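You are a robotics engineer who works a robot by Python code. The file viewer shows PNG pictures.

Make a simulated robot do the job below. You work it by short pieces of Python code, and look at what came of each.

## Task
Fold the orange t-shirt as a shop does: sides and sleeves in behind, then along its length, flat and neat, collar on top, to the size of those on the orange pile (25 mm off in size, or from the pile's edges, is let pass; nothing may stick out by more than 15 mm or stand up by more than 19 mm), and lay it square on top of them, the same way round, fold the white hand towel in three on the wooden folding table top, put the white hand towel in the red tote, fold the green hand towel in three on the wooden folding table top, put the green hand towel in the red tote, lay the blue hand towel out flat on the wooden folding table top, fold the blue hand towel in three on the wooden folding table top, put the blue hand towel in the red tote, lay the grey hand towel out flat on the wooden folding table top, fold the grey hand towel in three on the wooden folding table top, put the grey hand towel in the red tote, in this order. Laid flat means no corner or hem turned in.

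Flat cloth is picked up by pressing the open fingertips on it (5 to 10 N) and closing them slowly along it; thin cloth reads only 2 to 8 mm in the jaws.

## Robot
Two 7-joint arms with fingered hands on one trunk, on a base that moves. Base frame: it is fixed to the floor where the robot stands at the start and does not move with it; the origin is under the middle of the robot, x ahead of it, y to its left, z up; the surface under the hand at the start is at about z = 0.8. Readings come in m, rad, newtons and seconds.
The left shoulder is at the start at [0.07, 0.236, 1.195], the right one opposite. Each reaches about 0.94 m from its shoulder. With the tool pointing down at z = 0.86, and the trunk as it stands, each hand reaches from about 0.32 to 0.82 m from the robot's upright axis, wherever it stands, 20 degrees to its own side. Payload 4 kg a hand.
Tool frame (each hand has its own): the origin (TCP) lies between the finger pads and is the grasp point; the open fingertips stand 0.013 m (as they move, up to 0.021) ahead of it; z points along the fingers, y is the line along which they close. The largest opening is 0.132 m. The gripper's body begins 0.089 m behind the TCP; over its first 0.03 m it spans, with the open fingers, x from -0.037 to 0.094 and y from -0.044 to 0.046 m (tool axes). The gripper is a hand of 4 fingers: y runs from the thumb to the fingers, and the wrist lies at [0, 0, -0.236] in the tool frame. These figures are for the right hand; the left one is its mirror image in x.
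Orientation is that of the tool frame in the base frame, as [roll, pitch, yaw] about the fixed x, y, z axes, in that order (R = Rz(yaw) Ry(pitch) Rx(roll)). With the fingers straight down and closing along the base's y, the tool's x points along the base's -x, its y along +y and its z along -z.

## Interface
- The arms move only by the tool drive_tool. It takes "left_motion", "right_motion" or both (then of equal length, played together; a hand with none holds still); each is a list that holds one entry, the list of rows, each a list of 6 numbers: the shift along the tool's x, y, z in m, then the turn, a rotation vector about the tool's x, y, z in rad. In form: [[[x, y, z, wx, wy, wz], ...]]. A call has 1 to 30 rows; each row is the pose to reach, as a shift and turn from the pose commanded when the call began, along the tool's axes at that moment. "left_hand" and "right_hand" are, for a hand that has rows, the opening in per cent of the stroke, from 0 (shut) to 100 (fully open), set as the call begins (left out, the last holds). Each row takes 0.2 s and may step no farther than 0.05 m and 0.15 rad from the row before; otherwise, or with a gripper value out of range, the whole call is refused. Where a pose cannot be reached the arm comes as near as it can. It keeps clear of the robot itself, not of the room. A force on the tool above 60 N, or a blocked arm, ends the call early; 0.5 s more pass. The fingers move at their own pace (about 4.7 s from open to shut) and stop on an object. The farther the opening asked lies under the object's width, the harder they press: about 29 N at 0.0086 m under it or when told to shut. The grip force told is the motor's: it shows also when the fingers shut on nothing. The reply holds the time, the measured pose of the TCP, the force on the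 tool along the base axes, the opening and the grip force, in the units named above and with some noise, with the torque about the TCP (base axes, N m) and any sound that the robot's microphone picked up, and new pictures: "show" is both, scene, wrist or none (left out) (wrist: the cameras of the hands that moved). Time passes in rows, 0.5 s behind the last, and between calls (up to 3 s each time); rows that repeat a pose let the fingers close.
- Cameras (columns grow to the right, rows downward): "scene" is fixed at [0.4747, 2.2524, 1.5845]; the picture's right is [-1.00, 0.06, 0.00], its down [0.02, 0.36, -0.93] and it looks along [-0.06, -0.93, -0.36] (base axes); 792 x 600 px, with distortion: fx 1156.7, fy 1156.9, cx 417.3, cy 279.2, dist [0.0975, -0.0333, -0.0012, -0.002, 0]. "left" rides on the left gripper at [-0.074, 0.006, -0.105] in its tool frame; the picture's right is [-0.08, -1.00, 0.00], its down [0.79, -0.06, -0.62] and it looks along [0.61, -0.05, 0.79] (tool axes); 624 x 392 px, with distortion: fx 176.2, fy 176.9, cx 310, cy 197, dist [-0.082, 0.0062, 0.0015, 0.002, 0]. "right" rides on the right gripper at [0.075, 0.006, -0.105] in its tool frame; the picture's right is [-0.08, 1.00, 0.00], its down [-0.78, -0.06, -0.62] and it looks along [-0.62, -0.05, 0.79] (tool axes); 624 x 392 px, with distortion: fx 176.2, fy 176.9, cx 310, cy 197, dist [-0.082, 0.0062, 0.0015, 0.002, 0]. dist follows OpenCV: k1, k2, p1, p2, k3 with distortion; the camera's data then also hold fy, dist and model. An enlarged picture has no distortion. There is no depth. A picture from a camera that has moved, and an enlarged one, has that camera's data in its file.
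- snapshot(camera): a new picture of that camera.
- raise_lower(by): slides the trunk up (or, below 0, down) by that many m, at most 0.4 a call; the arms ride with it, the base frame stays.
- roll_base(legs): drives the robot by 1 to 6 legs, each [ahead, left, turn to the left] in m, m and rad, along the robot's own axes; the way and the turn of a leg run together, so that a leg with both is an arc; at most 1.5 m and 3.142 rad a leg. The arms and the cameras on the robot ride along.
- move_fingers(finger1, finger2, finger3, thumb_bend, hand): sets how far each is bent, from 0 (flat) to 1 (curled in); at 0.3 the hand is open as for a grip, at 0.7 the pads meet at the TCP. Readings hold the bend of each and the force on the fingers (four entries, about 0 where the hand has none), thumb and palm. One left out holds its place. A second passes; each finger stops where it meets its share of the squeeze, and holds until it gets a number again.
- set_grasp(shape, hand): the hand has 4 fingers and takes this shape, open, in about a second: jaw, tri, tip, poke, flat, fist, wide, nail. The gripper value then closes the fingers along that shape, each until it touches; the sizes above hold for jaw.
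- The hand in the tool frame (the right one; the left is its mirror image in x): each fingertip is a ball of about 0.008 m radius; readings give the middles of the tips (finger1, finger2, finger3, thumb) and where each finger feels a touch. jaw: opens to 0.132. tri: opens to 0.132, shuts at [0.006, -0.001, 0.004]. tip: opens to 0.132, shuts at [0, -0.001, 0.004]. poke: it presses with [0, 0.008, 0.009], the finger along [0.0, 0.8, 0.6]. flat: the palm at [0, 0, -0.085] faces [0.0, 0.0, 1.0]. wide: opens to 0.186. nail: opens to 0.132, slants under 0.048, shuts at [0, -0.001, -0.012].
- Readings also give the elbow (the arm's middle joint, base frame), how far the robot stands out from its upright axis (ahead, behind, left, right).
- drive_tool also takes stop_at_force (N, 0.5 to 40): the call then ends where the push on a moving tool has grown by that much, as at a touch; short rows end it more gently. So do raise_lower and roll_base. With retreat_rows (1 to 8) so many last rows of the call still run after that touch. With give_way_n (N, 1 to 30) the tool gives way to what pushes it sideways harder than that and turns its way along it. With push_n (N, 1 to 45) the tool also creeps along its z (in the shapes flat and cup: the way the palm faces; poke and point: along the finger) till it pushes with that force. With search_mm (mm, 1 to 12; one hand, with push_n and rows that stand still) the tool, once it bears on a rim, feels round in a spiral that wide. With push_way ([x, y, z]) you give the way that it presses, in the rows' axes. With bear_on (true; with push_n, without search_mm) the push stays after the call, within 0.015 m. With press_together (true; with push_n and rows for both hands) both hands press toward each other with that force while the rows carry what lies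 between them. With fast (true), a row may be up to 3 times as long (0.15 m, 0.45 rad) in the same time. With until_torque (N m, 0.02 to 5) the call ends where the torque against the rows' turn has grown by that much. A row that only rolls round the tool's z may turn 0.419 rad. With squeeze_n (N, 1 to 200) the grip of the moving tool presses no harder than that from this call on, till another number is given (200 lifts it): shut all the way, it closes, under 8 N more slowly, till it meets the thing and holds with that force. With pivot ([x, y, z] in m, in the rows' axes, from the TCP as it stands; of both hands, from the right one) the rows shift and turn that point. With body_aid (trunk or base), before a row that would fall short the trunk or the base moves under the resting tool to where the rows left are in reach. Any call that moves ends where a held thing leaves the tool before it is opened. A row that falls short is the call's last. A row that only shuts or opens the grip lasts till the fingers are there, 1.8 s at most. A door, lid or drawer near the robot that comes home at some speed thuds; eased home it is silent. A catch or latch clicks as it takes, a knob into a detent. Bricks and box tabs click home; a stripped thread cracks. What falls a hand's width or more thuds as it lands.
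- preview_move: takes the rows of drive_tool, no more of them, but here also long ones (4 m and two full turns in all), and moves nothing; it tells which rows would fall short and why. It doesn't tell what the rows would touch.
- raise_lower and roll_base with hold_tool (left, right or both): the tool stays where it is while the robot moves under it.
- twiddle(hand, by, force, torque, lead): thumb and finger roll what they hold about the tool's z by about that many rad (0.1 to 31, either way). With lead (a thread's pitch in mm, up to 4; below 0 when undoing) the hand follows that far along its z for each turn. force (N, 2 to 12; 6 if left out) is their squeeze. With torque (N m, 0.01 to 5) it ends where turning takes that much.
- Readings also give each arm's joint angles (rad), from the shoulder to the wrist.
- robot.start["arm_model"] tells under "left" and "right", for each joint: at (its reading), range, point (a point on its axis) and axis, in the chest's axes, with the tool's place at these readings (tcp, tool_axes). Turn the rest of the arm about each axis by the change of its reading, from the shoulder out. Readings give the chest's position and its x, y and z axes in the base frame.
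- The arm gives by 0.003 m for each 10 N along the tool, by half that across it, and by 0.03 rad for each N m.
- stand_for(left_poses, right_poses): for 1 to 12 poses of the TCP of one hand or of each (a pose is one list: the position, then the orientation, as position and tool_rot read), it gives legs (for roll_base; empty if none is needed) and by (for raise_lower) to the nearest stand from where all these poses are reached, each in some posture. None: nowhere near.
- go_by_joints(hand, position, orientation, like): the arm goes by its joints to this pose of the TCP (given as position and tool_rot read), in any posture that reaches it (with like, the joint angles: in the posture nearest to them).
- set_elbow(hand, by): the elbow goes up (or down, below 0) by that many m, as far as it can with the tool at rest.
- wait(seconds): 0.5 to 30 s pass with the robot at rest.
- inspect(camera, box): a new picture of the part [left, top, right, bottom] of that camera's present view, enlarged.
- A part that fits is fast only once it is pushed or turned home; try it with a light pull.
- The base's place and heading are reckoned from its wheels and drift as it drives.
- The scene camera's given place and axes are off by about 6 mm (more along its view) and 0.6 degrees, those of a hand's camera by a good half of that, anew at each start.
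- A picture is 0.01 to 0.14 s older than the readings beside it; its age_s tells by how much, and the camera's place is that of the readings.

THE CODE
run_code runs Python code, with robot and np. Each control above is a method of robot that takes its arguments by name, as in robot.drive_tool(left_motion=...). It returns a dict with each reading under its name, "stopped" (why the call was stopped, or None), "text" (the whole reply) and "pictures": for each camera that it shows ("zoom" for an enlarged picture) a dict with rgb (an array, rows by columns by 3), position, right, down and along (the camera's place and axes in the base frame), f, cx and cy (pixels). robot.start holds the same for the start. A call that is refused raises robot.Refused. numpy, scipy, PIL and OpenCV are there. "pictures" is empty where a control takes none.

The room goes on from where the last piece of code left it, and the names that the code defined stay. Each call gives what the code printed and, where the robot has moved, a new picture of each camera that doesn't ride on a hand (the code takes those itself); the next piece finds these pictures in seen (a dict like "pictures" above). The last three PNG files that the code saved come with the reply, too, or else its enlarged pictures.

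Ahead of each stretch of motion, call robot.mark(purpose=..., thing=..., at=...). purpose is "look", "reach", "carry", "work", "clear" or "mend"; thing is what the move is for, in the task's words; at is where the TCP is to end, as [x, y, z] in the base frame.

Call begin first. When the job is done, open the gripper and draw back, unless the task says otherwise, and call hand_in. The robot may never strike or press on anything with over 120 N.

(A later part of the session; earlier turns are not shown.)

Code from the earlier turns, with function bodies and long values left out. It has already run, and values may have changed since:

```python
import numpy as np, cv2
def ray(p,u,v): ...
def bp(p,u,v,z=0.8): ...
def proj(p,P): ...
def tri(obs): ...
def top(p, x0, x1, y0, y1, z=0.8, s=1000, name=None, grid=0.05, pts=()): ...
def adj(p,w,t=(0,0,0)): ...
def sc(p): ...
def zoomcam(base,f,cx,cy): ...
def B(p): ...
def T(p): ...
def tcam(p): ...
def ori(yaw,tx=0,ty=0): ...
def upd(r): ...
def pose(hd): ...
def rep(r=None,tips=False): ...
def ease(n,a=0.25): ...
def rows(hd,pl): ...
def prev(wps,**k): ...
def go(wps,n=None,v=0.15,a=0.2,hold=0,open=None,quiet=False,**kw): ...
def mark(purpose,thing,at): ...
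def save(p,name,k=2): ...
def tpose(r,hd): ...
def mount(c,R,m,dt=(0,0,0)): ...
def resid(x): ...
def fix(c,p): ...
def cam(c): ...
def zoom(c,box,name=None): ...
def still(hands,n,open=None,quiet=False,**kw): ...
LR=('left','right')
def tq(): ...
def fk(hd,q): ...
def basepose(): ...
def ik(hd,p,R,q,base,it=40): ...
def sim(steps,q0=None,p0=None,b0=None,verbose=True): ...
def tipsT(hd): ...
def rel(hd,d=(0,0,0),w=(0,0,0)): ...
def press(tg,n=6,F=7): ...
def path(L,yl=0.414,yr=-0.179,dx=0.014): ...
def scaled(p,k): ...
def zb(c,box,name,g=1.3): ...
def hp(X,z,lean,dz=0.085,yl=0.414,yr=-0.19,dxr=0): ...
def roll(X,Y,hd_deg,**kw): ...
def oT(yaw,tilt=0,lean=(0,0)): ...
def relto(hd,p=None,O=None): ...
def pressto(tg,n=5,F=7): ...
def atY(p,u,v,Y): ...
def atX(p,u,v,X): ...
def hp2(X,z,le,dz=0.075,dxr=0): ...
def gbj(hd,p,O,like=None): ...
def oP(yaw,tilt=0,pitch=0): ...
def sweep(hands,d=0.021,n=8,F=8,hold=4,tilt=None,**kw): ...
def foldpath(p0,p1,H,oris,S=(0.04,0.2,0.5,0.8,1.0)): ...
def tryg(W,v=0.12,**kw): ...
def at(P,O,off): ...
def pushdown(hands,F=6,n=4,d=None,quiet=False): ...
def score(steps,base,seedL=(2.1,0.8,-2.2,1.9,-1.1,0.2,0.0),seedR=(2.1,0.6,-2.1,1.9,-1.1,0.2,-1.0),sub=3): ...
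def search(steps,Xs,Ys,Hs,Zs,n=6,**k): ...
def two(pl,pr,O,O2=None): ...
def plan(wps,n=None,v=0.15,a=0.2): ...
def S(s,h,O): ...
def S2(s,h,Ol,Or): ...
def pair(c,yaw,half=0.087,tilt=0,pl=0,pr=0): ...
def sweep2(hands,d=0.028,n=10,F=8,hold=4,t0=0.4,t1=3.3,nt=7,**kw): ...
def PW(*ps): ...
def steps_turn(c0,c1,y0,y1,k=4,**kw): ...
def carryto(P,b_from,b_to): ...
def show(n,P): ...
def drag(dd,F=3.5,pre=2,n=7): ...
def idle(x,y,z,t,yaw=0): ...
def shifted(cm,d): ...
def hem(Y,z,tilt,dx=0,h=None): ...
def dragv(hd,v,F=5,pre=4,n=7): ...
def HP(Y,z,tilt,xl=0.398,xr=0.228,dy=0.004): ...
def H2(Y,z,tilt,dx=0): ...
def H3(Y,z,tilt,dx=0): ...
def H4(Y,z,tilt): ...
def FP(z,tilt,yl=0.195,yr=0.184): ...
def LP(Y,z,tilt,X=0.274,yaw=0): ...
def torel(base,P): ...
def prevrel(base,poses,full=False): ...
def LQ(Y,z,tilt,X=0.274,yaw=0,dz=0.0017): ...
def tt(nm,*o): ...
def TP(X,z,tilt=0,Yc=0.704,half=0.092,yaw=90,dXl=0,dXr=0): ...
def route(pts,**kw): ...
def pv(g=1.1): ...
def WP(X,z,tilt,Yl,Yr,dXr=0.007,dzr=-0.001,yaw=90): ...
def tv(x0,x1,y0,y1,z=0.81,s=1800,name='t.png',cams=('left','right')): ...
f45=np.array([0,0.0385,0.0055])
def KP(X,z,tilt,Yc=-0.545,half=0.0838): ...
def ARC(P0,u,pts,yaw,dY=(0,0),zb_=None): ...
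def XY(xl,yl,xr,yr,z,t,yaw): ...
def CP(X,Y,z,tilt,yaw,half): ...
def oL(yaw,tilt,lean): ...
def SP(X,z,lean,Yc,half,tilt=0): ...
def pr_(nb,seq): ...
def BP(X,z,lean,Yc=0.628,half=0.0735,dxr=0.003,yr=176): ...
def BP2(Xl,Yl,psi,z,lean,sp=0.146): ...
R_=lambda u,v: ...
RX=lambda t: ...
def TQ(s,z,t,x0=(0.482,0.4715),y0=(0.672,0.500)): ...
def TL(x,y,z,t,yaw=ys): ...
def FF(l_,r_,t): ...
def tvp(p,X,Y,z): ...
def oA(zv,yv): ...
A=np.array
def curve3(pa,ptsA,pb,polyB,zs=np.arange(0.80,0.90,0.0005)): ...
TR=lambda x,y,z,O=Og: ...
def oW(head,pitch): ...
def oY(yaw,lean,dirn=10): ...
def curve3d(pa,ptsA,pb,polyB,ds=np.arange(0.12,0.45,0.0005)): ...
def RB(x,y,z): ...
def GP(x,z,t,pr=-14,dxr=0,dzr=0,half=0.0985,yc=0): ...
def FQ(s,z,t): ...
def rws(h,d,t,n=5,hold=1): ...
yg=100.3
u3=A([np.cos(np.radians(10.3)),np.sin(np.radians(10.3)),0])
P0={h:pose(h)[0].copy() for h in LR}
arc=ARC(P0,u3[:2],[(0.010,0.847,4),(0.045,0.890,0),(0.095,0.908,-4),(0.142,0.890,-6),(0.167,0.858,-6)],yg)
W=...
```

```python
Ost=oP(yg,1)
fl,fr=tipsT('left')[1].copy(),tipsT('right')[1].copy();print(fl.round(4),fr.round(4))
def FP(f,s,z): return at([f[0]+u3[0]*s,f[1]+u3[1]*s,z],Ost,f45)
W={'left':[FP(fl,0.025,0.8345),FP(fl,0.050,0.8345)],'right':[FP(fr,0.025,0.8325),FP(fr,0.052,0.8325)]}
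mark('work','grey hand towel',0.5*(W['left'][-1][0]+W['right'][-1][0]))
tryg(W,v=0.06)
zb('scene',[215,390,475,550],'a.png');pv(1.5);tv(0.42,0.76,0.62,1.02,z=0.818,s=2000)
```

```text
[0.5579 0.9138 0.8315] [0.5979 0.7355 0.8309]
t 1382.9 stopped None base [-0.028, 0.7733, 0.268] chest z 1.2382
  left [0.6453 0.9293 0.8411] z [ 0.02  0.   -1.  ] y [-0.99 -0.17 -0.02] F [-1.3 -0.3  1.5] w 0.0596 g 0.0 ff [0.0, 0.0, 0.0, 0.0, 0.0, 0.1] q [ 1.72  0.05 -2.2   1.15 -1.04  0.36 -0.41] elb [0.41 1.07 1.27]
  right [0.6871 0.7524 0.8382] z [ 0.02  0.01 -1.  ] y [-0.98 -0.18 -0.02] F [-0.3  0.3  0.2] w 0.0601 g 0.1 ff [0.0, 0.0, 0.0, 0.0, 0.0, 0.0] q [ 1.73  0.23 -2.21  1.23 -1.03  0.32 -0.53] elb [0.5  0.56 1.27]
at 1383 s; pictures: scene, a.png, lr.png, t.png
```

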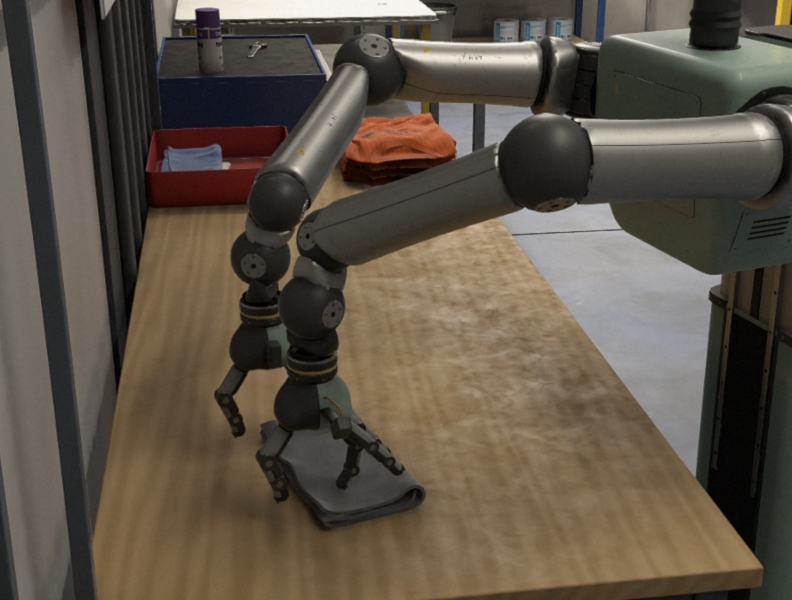

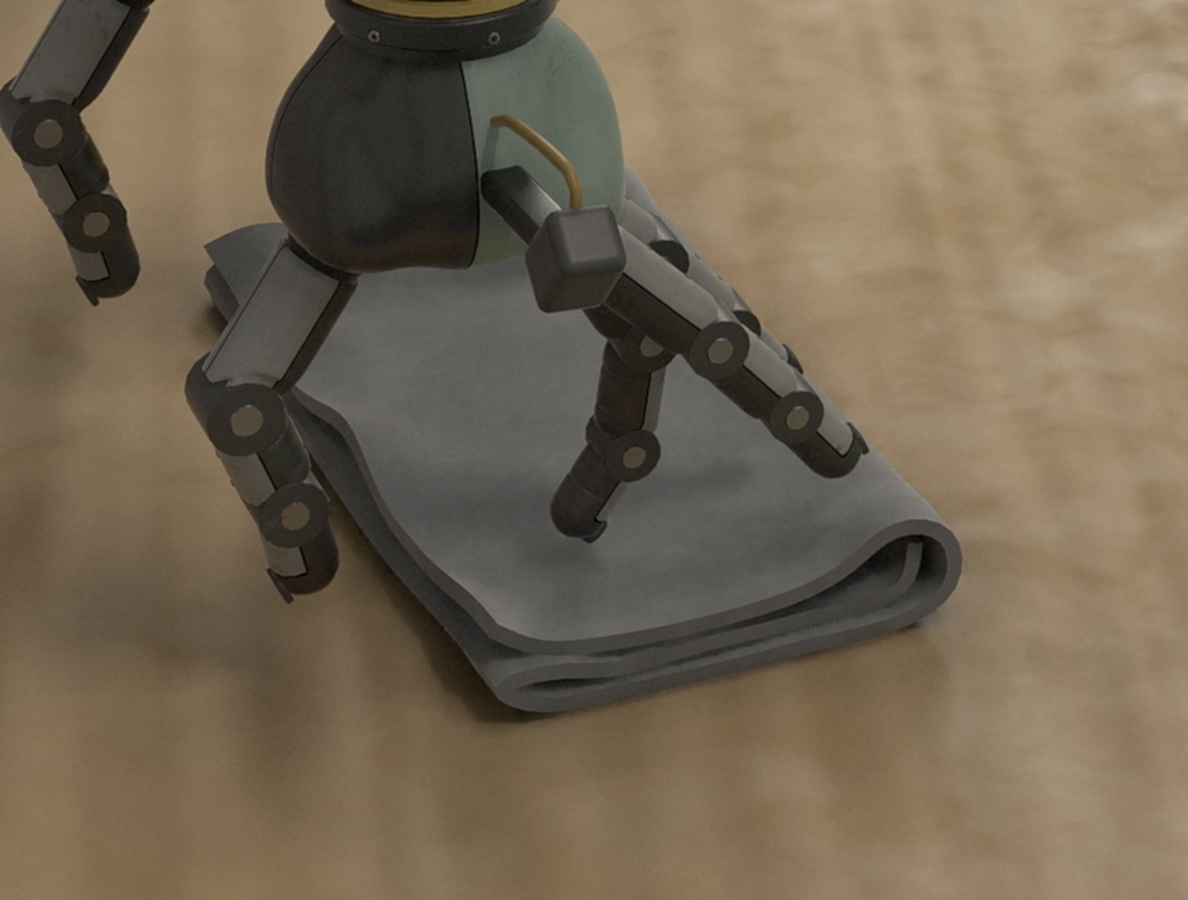

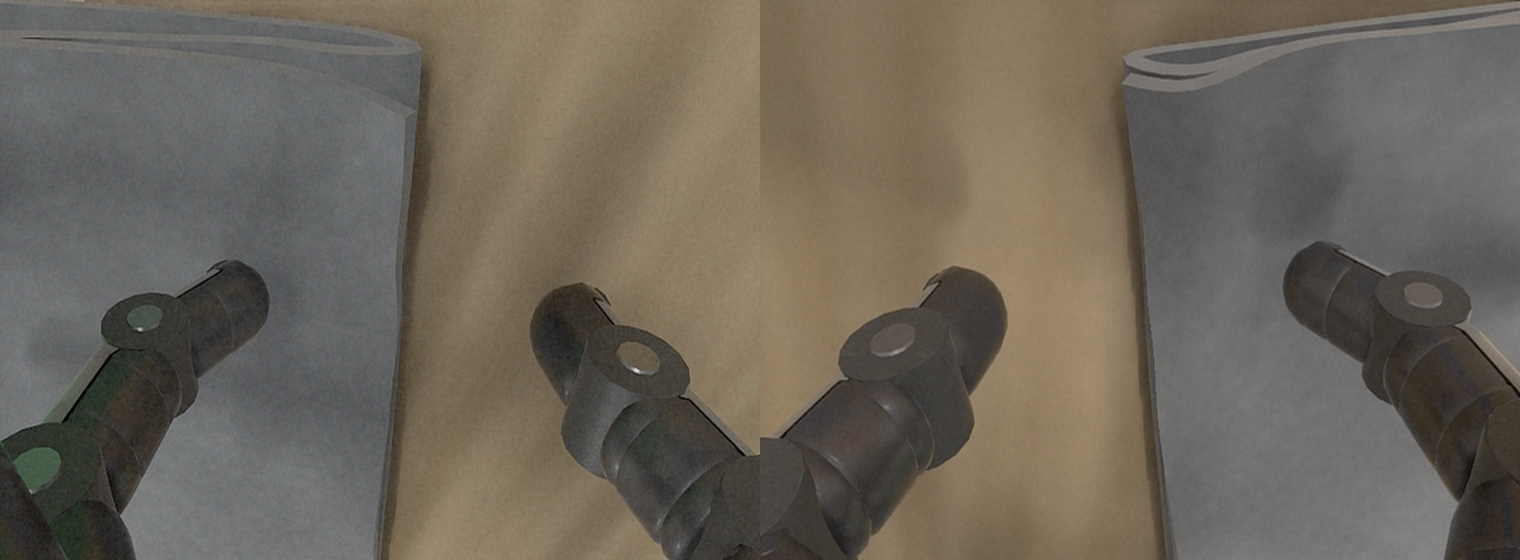

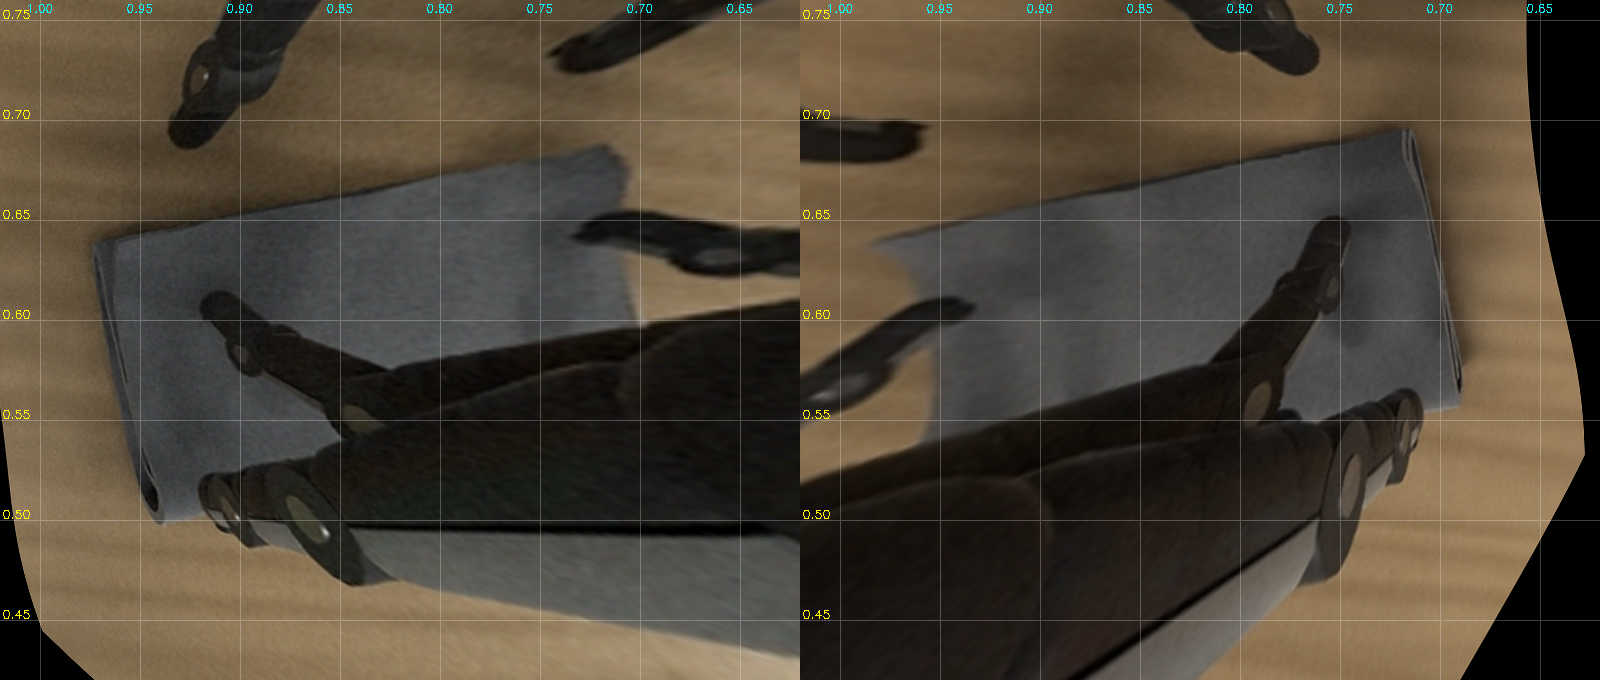

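```python
yg=102.4;u3=A([np.cos(np.radians(12.4)),np.sin(np.radians(12.4)),0]);un=-u3[:2]
Ok=oP(yg,-10.5);tk=A([0,-0.0333,0.0037])
K={'left':at([0.663,0.926,0.8125],Ok,tk),'right':at([0.6995,0.768,0.810],Ok,tk)}
mark('clear','grey hand towel',0.5*(K['left'][0]+K['right'][0])+[0,0,0.065])
tryg({h:[(pose(h)[0]+[-0.003,0,0.03],oP(101,-3)),(K[h][0]+[0,0,0.065],Ok)] for h in LR},v=0.08,open=36,hold=2)
zb('scene',[215,390,475,550],'a.png');tv(0.42,0.76,0.62,1.02,z=0.818,s=2000)
```

```text
t 1385.4 stopped None base [-0.028, 0.7733, 0.268] chest z 1.2382
  left [0.6309 0.9191 0.8866] z [-0.17 -0.04 -0.98] y [-0.96 -0.21  0.18] F [-1.3 -0.6  1.4] w 0.0471 g 0.0 ff [0.0, 0.0, 0.0, 0.1, 0.0, 0.1] q [ 1.76 -0.06 -2.24  0.94 -1.2   0.69 -0.52] elb [0.41 1.03 1.28]
  right [0.6677 0.7598 0.8853] z [-0.18 -0.04 -0.98] y [-0.96 -0.21  0.18] F [-0.5  0.4  0.5] w 0.0466 g 0.0 ff [0.0, 0.1, 0.0, 0.0, 0.1, 0.0] q [ 1.78  0.09 -2.27  1.03 -1.2   0.66 -0.7 ] elb [0.49 0.61 1.29]
at 1385 s; pictures: scene, a.png, t.png
```

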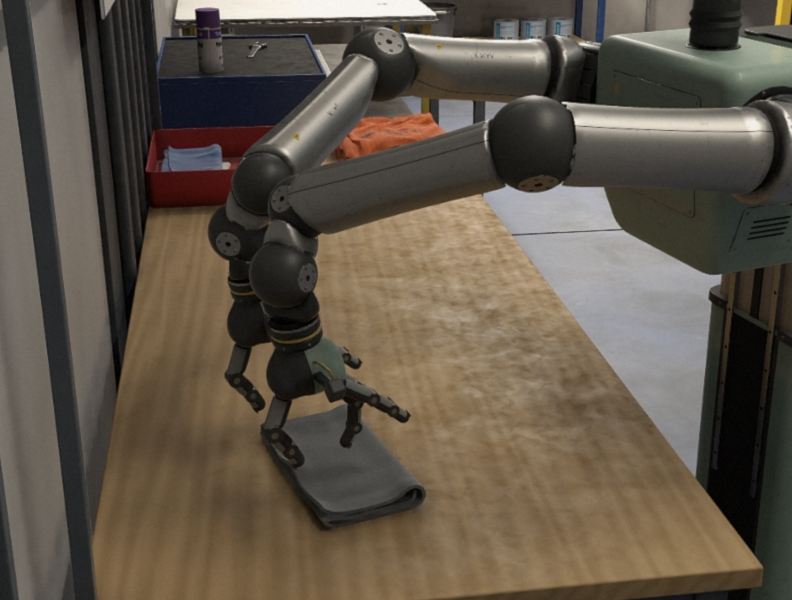

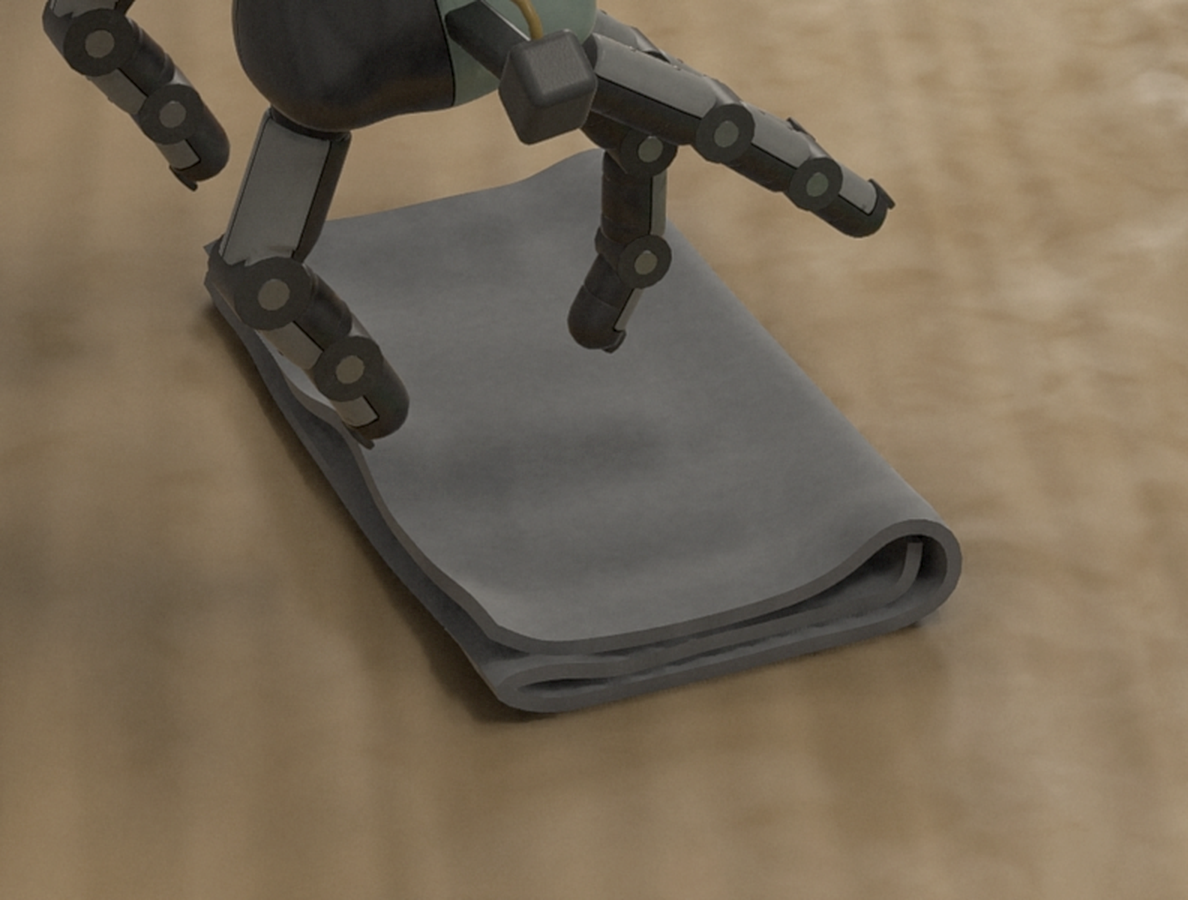

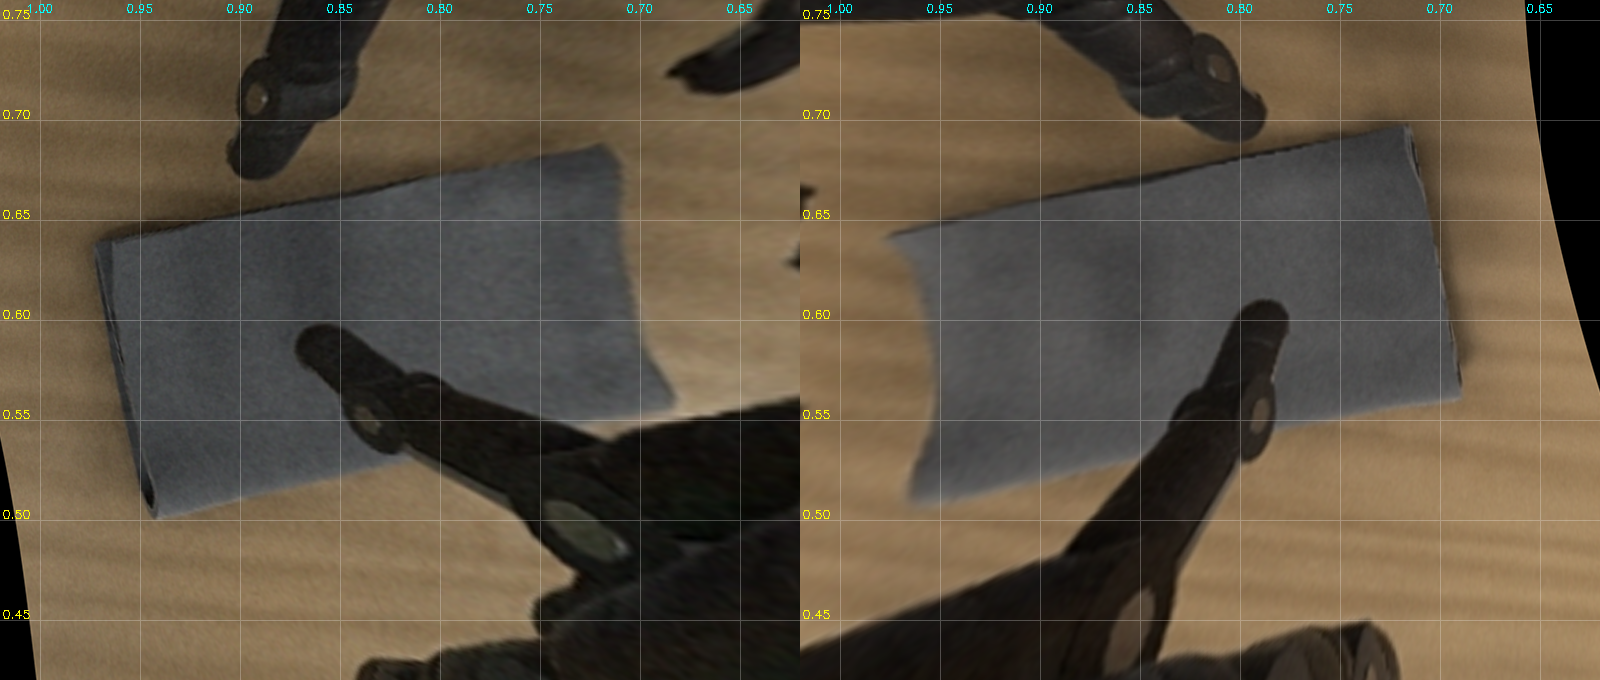

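```python
mark('reach','grey hand towel',0.5*(K['left'][0]+K['right'][0]))
tryg({h:[(K[h][0]+[0.001,0,0.025],Ok),K[h]] for h in LR},v=0.08,quiet=True)
pressto({h:(None,Ok) for h in LR},4,7)
for h in LR: print(h,np.round(tipsT(h)[[1,3]],4))
```

```text
t 1388.3 stopped None base [-0.028, 0.7733, 0.268] chest z 1.2383
  left [0.6315 0.9191 0.8211] z [-0.17 -0.04 -0.98] y [-0.96 -0.21  0.17] F [-0.7 -0.9  7.7] w 0.0477 g 0.0 ff [0.0, 0.0, 0.1, 0.0, 5.6, 0.0] q [ 1.62 -0.1  -2.29  0.83 -1.12  0.66 -0.52] elb [0.42 1.02 1.24]
  right [0.6689 0.7614 0.8208] z [-0.18 -0.04 -0.98] y [-0.96 -0.21  0.18] F [-1.1  0.4  7. ] w 0.048 g 0.1 ff [0.0, 0.0, 0.1, 0.0, 6.1, 0.0] q [ 1.65  0.05 -2.31  0.91 -1.13  0.63 -0.71] elb [0.49 0.62 1.24]
   left tool torque [ 0.49 -0.03  0.02] tool F [ 0.8  2.2 -7.4]
   right tool torque [0.31 0.16 0.03] tool F [-0.6  2.2 -6.7]
left [[0.6    0.9116 0.8218]
 [0.6622 0.9256 0.8126]]
right [[0.6374 0.7549 0.8219]
 [0.7004 0.7686 0.8119]]
at 1388 s; pictures: scene
```

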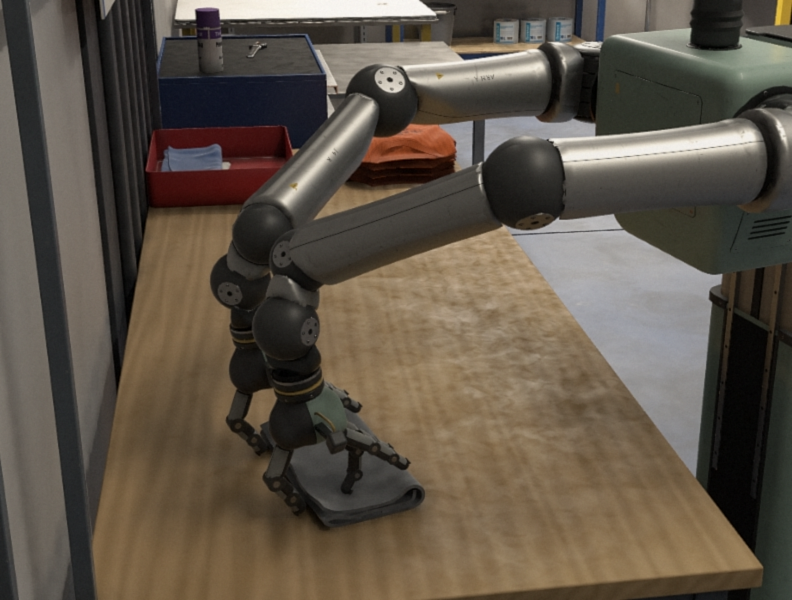

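```python
sweep2(LR,d=-0.020,n=8,F=6,hold=4,t0=1.8,t1=0.8,squeeze_n=14)
zb('scene',[215,390,475,550],'a.png');pv(1.5)
```

```text
t 1391.2 stopped None base [-0.028, 0.7733, 0.268] chest z 1.2383
  left [0.61   0.9143 0.8208] z [-0.17 -0.04 -0.98] y [-0.96 -0.21  0.18] F [-2.3 -0.9  5.1] w 0.0077 g 14.0 ff [0.1, 0.0, 0.1, 0.1, 0.0, 0.0] q [ 1.65 -0.03 -2.22  0.99 -1.13  0.56 -0.46] elb [0.41 1.04 1.25]
    tips [[-0.0237, 0.0892, -0.0023], [0.0007, 0.0124, 0.0047], [0.0228, 0.0897, -0.002], [-0.0002, -0.0108, 0.0027]] [0.15, 0.68, 0.15, 0.68]
  right [0.6469 0.7572 0.8183] z [-0.17 -0.04 -0.98] y [-0.96 -0.22  0.17] F [-0.6  1.1  6.2] w 0.0092 g 14.3 ff [0.0, 0.0, 0.1, 0.0, 0.0, 0.0] q [ 1.67  0.13 -2.24  1.08 -1.12  0.52 -0.64] elb [0.5  0.59 1.25]
    tips [[0.0235, 0.0856, 0.0008], [-0.0005, 0.012, 0.005], [-0.023, 0.0864, 0.0004], [-0.0004, -0.0126, 0.0027]] [0.17, 0.68, 0.19, 0.68]
at 1392 s; pictures: scene, a.png, lr.png
```

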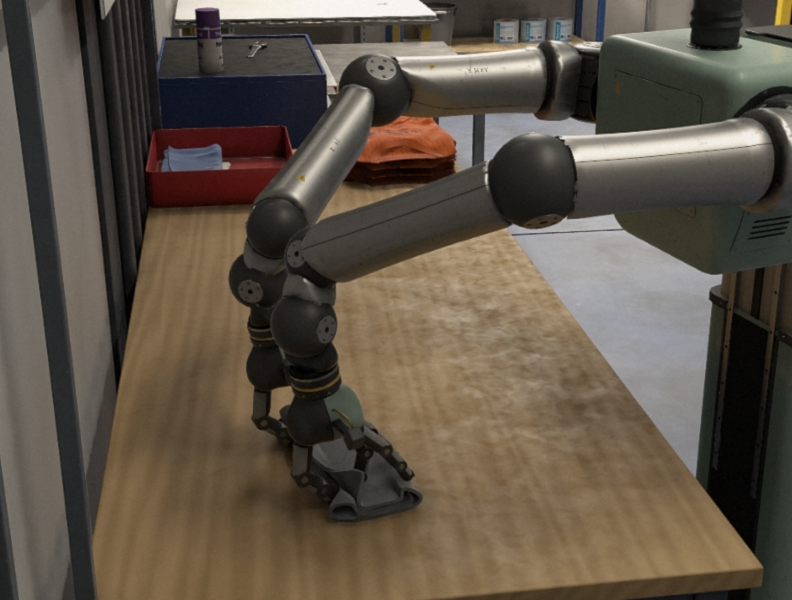

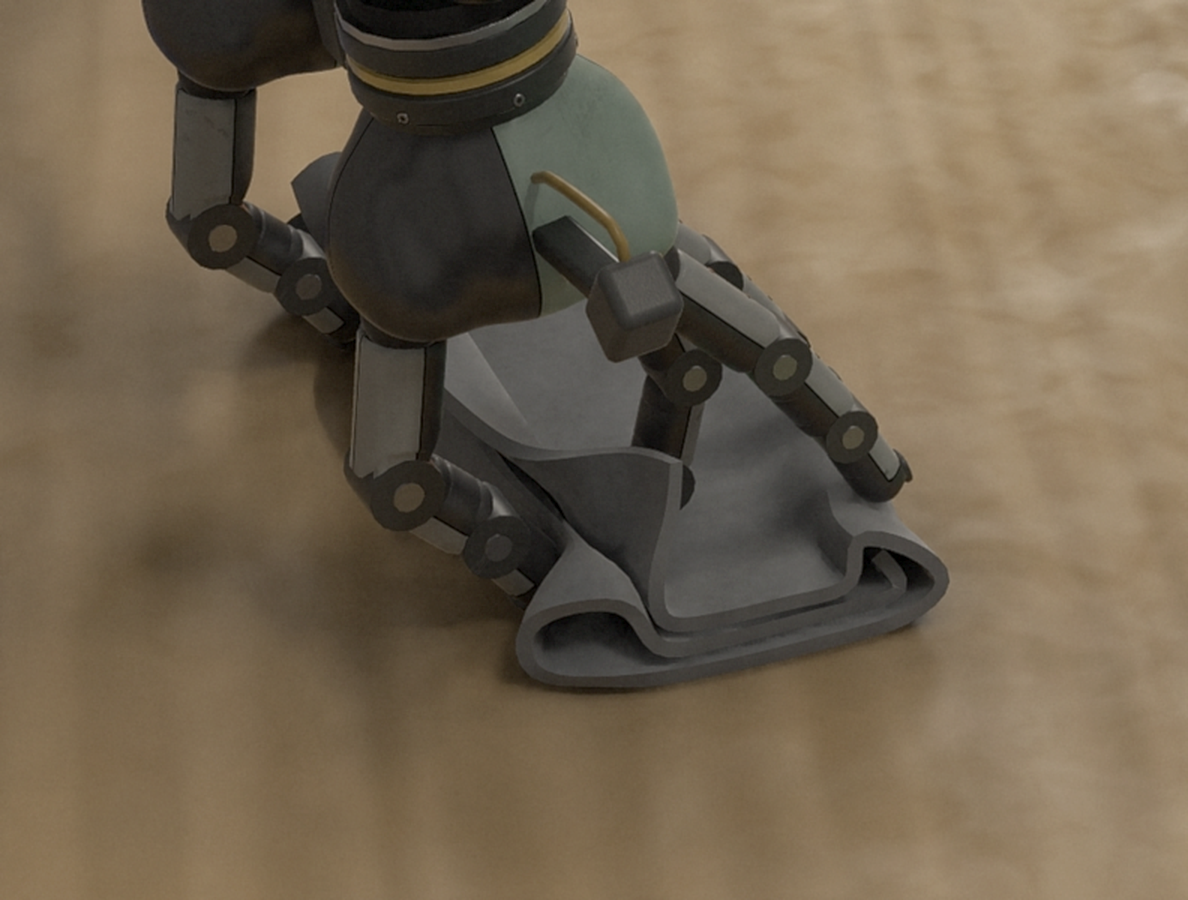

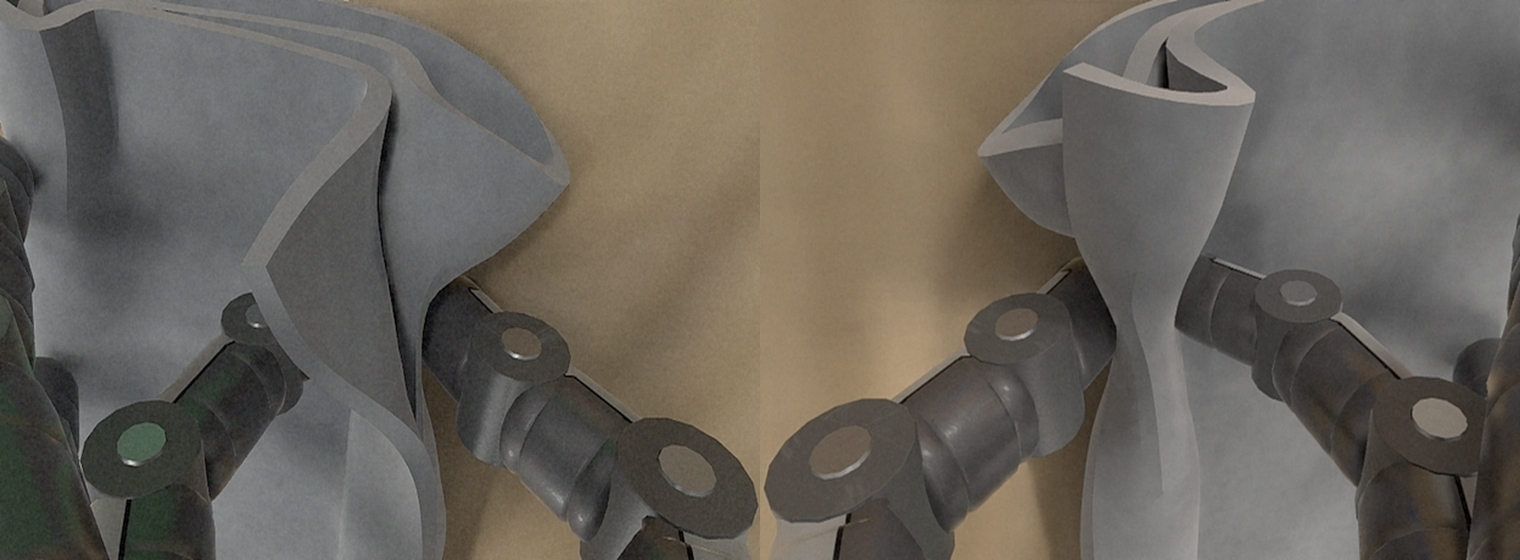

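```python
P0={h:pose(h)[0].copy() for h in LR}
arc=ARC(P0,un,[(0.008,0.855,-10),(0.035,0.895,-8),(0.072,0.922,-6),(0.095,0.965,-4),(0.105,1.045,-4)],yg)
mark('carry','grey hand towel',[0.617,-0.584,0.845])
tryg(PW(*arc),v=0.13)
print(basepose())
zb('scene',[250,220,560,520],'a.png');tv(-0.05,1.0,0.0,1.3,z=0.803,s=600)
```

```text
t 1394.5 stopped None base [-0.028, 0.7733, 0.268] chest z 1.2385
  left [0.5066 0.8919 1.0426] z [-0.07 -0.02 -1.  ] y [-0.97 -0.22  0.07] F [-1.1 -0.1  1.2] w 0.0077 g 13.9 ff [0.1, 0.1, 0.0, 0.1, 0.0, 0.1] q [ 2.15  0.25 -1.96  1.78 -1.22  0.57 -0.02] elb [0.35 1.12 1.42]
  right [0.545  0.7348 1.0414] z [-0.07 -0.01 -1.  ] y [-0.98 -0.21  0.07] F [0.  0.4 0. ] w 0.0086 g 13.5 ff [0.0, 0.1, 0.2, 0.0, 0.1, 0.1] q [ 2.21  0.44 -2.07  1.86 -1.23  0.55 -0.25] elb [0.44 0.48 1.42]
[ 0.04287566  0.772618   10.10526891  1.2385    ]
at 1395 s; pictures: scene, a.png, t.png
```

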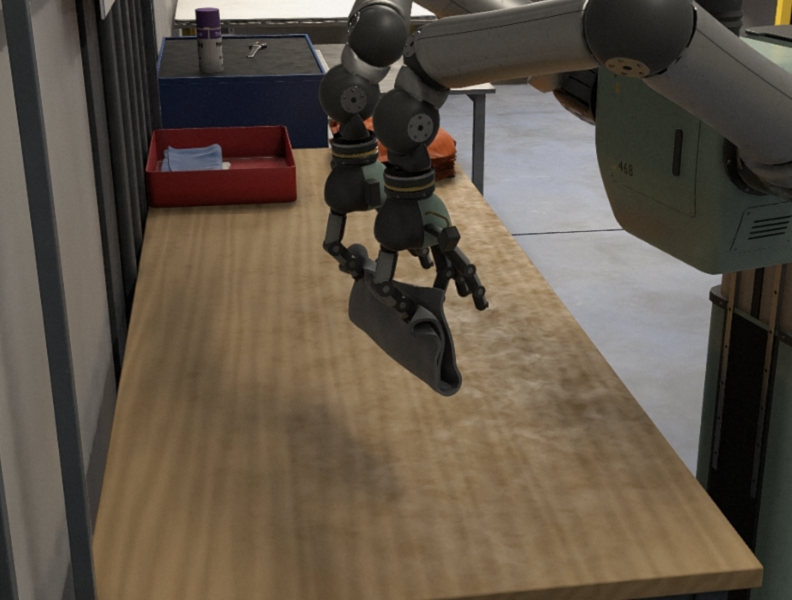

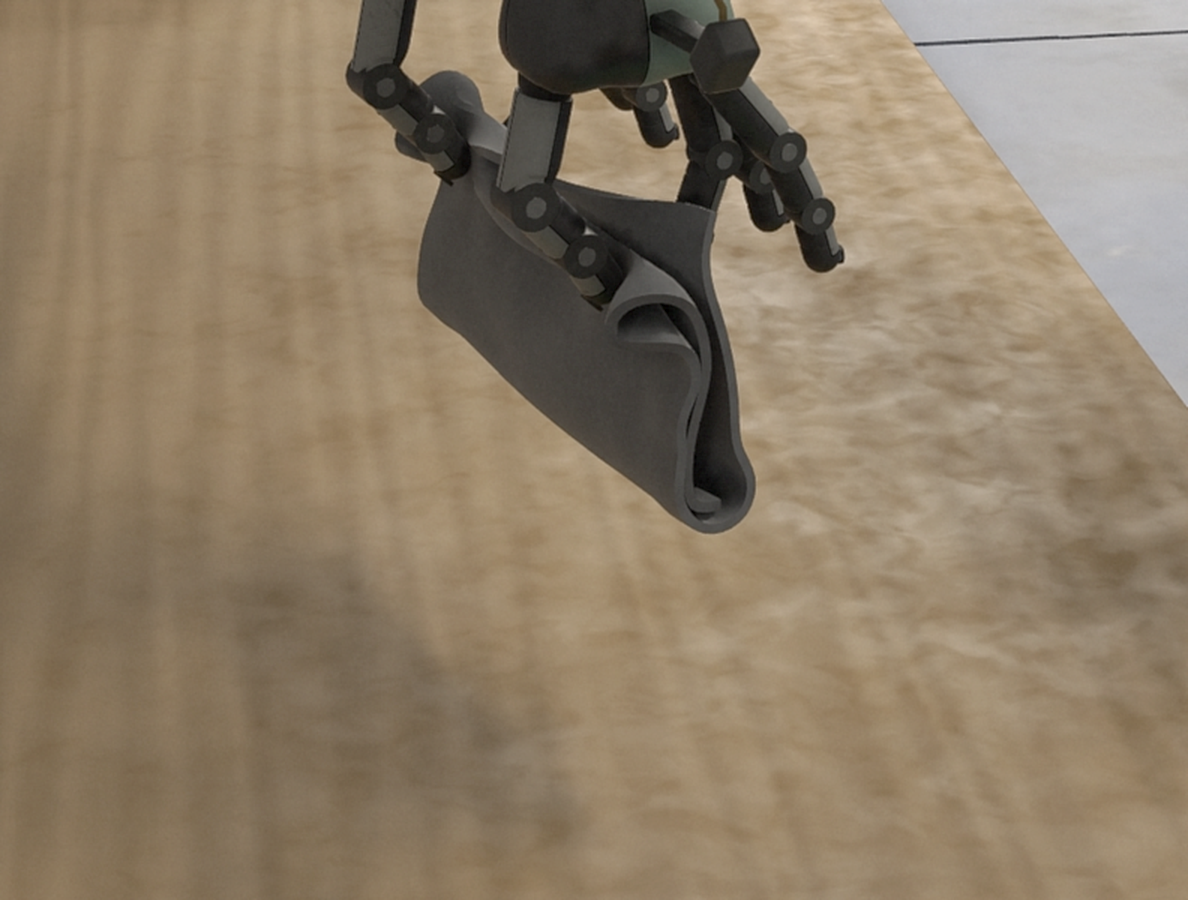

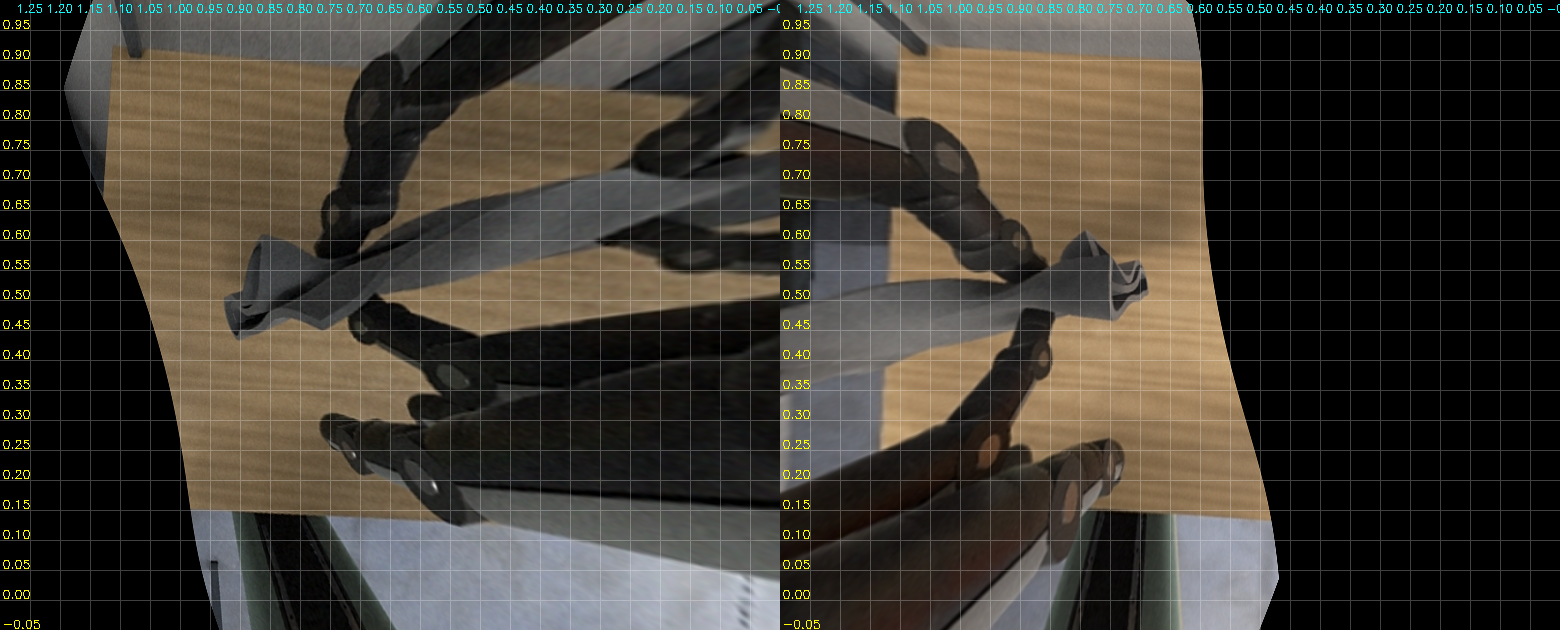

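```python
route([(0.005,0.45,-2.0),(-0.038,-0.475,-3.0)])
tv(0.0,0.95,-0.95,-0.2,z=0.885,s=1000)
zb('scene',[120,20,500,220],'a.png')
```

```text
t 1402.3 stopped None base [-0.0101, -0.5108, 0.035] chest z 1.2384
  left [ 0.4255 -0.4993  1.0429] z [-0.06  0.   -1.  ] y [-1.    0.01  0.06] F [-1.2 -0.2  1.5] w 0.0077 g 13.6 ff [0.0, 0.0, 0.0, 0.0, 0.1, 0.1] q [ 2.15  0.24 -1.96  1.78 -1.22  0.57 -0.02] elb [ 0.32 -0.24  1.42]
  right [ 0.4267 -0.6608  1.0411] z [-0.07  0.   -1.  ] y [-1.    0.02  0.07] F [-0.2  0.5  0.2] w 0.0086 g 13.9 ff [0.0, 0.1, 0.0, 0.0, 0.0, 0.0] q [ 2.21  0.44 -2.07  1.86 -1.23  0.55 -0.25] elb [ 0.26 -0.88  1.42]
base now [-0.057 -0.508 -3.245  1.238]
at 1403 s; pictures: scene, t.png, a.png
```

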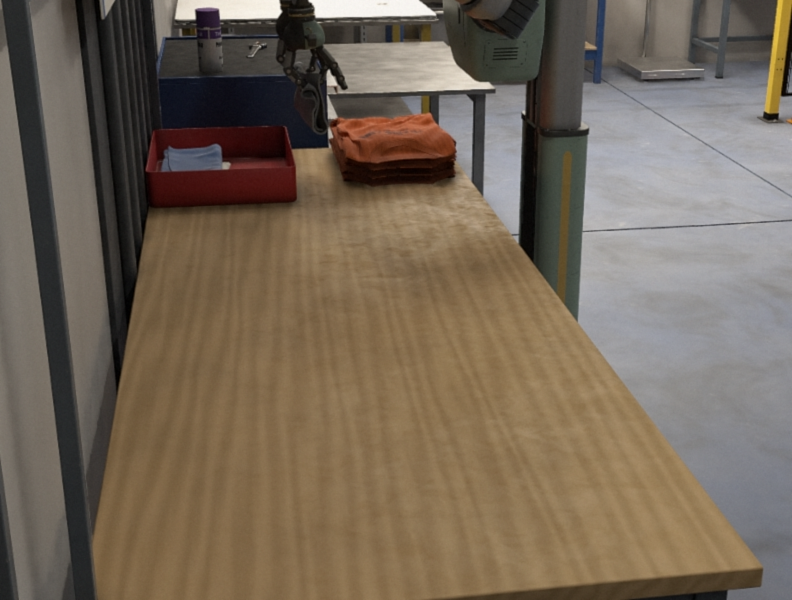

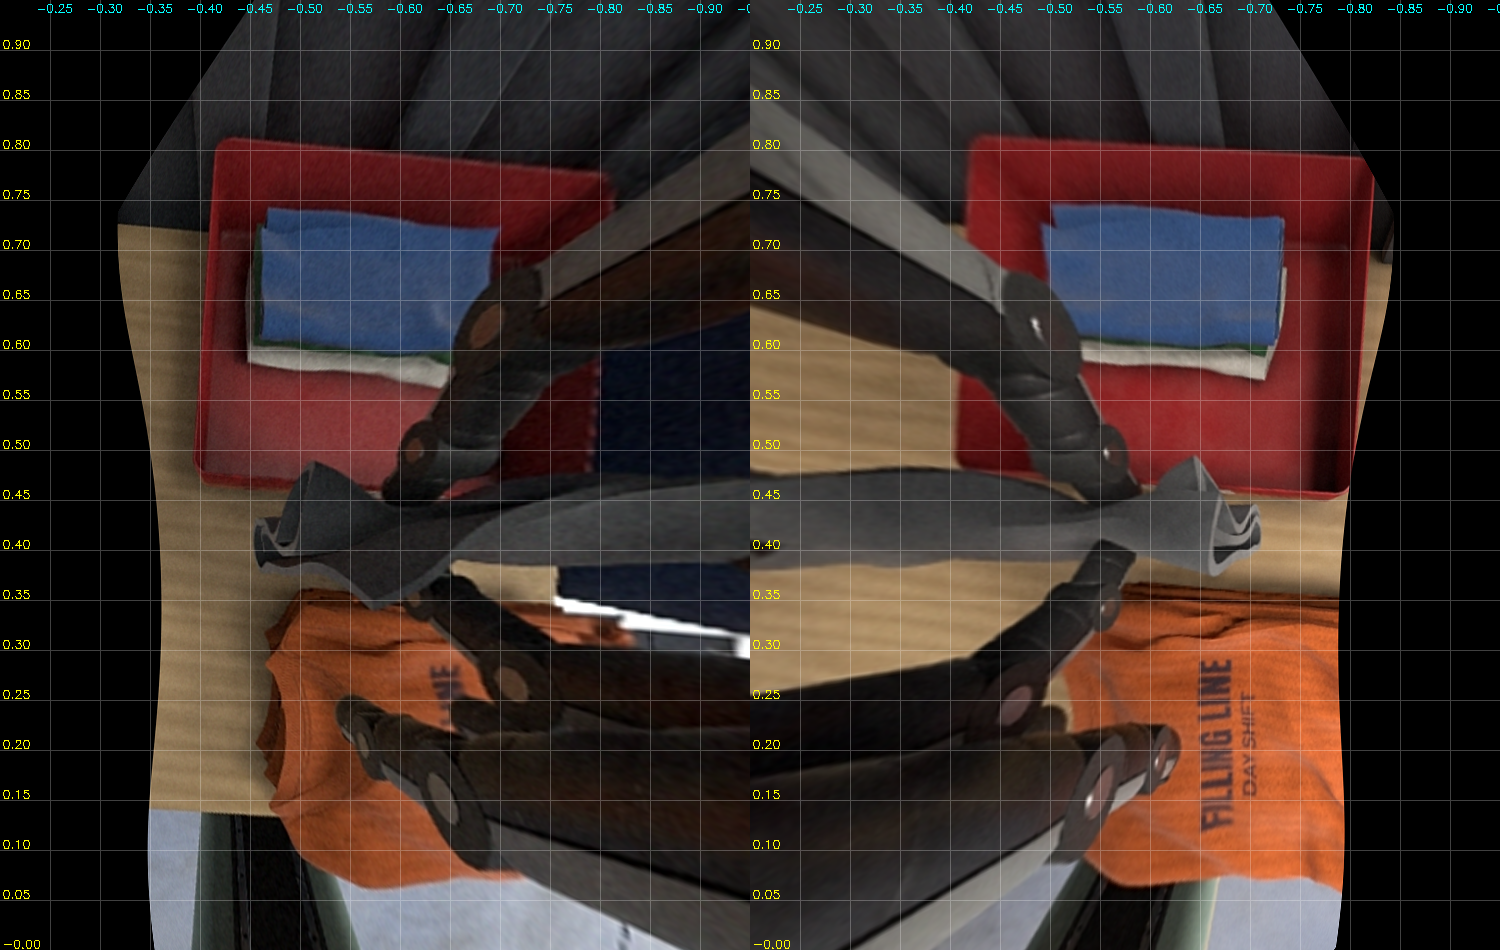

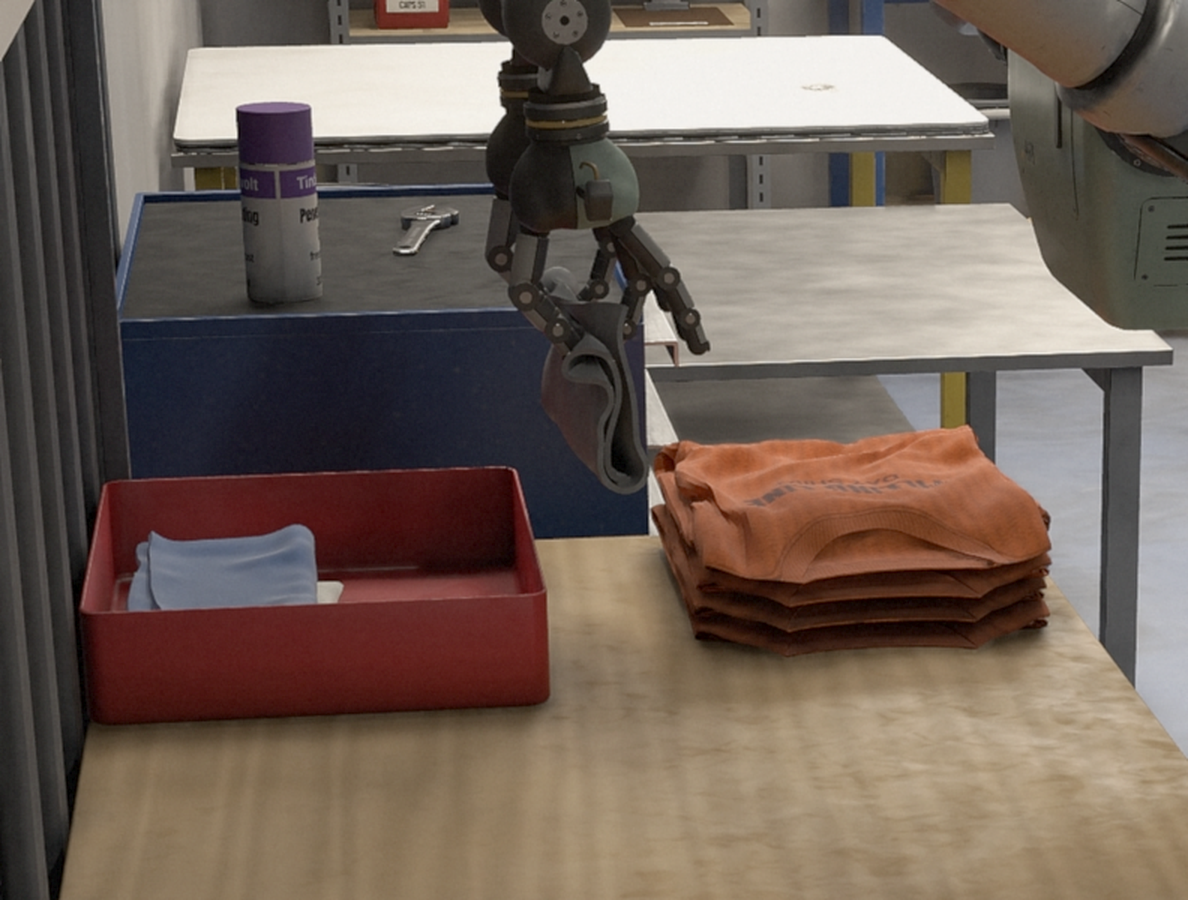

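```python
tv(0.42,0.86,-0.84,-0.36,z=0.815,s=1600,name='t1.png')
tv(0.42,0.86,-0.84,-0.36,z=0.858,s=1600,name='t2.png')
tv(0.42,0.86,-0.84,-0.36,z=0.885,s=1600,name='t3.png')
```

```text
at 1403 s; pictures: t1.png, t2.png, t3.png
```

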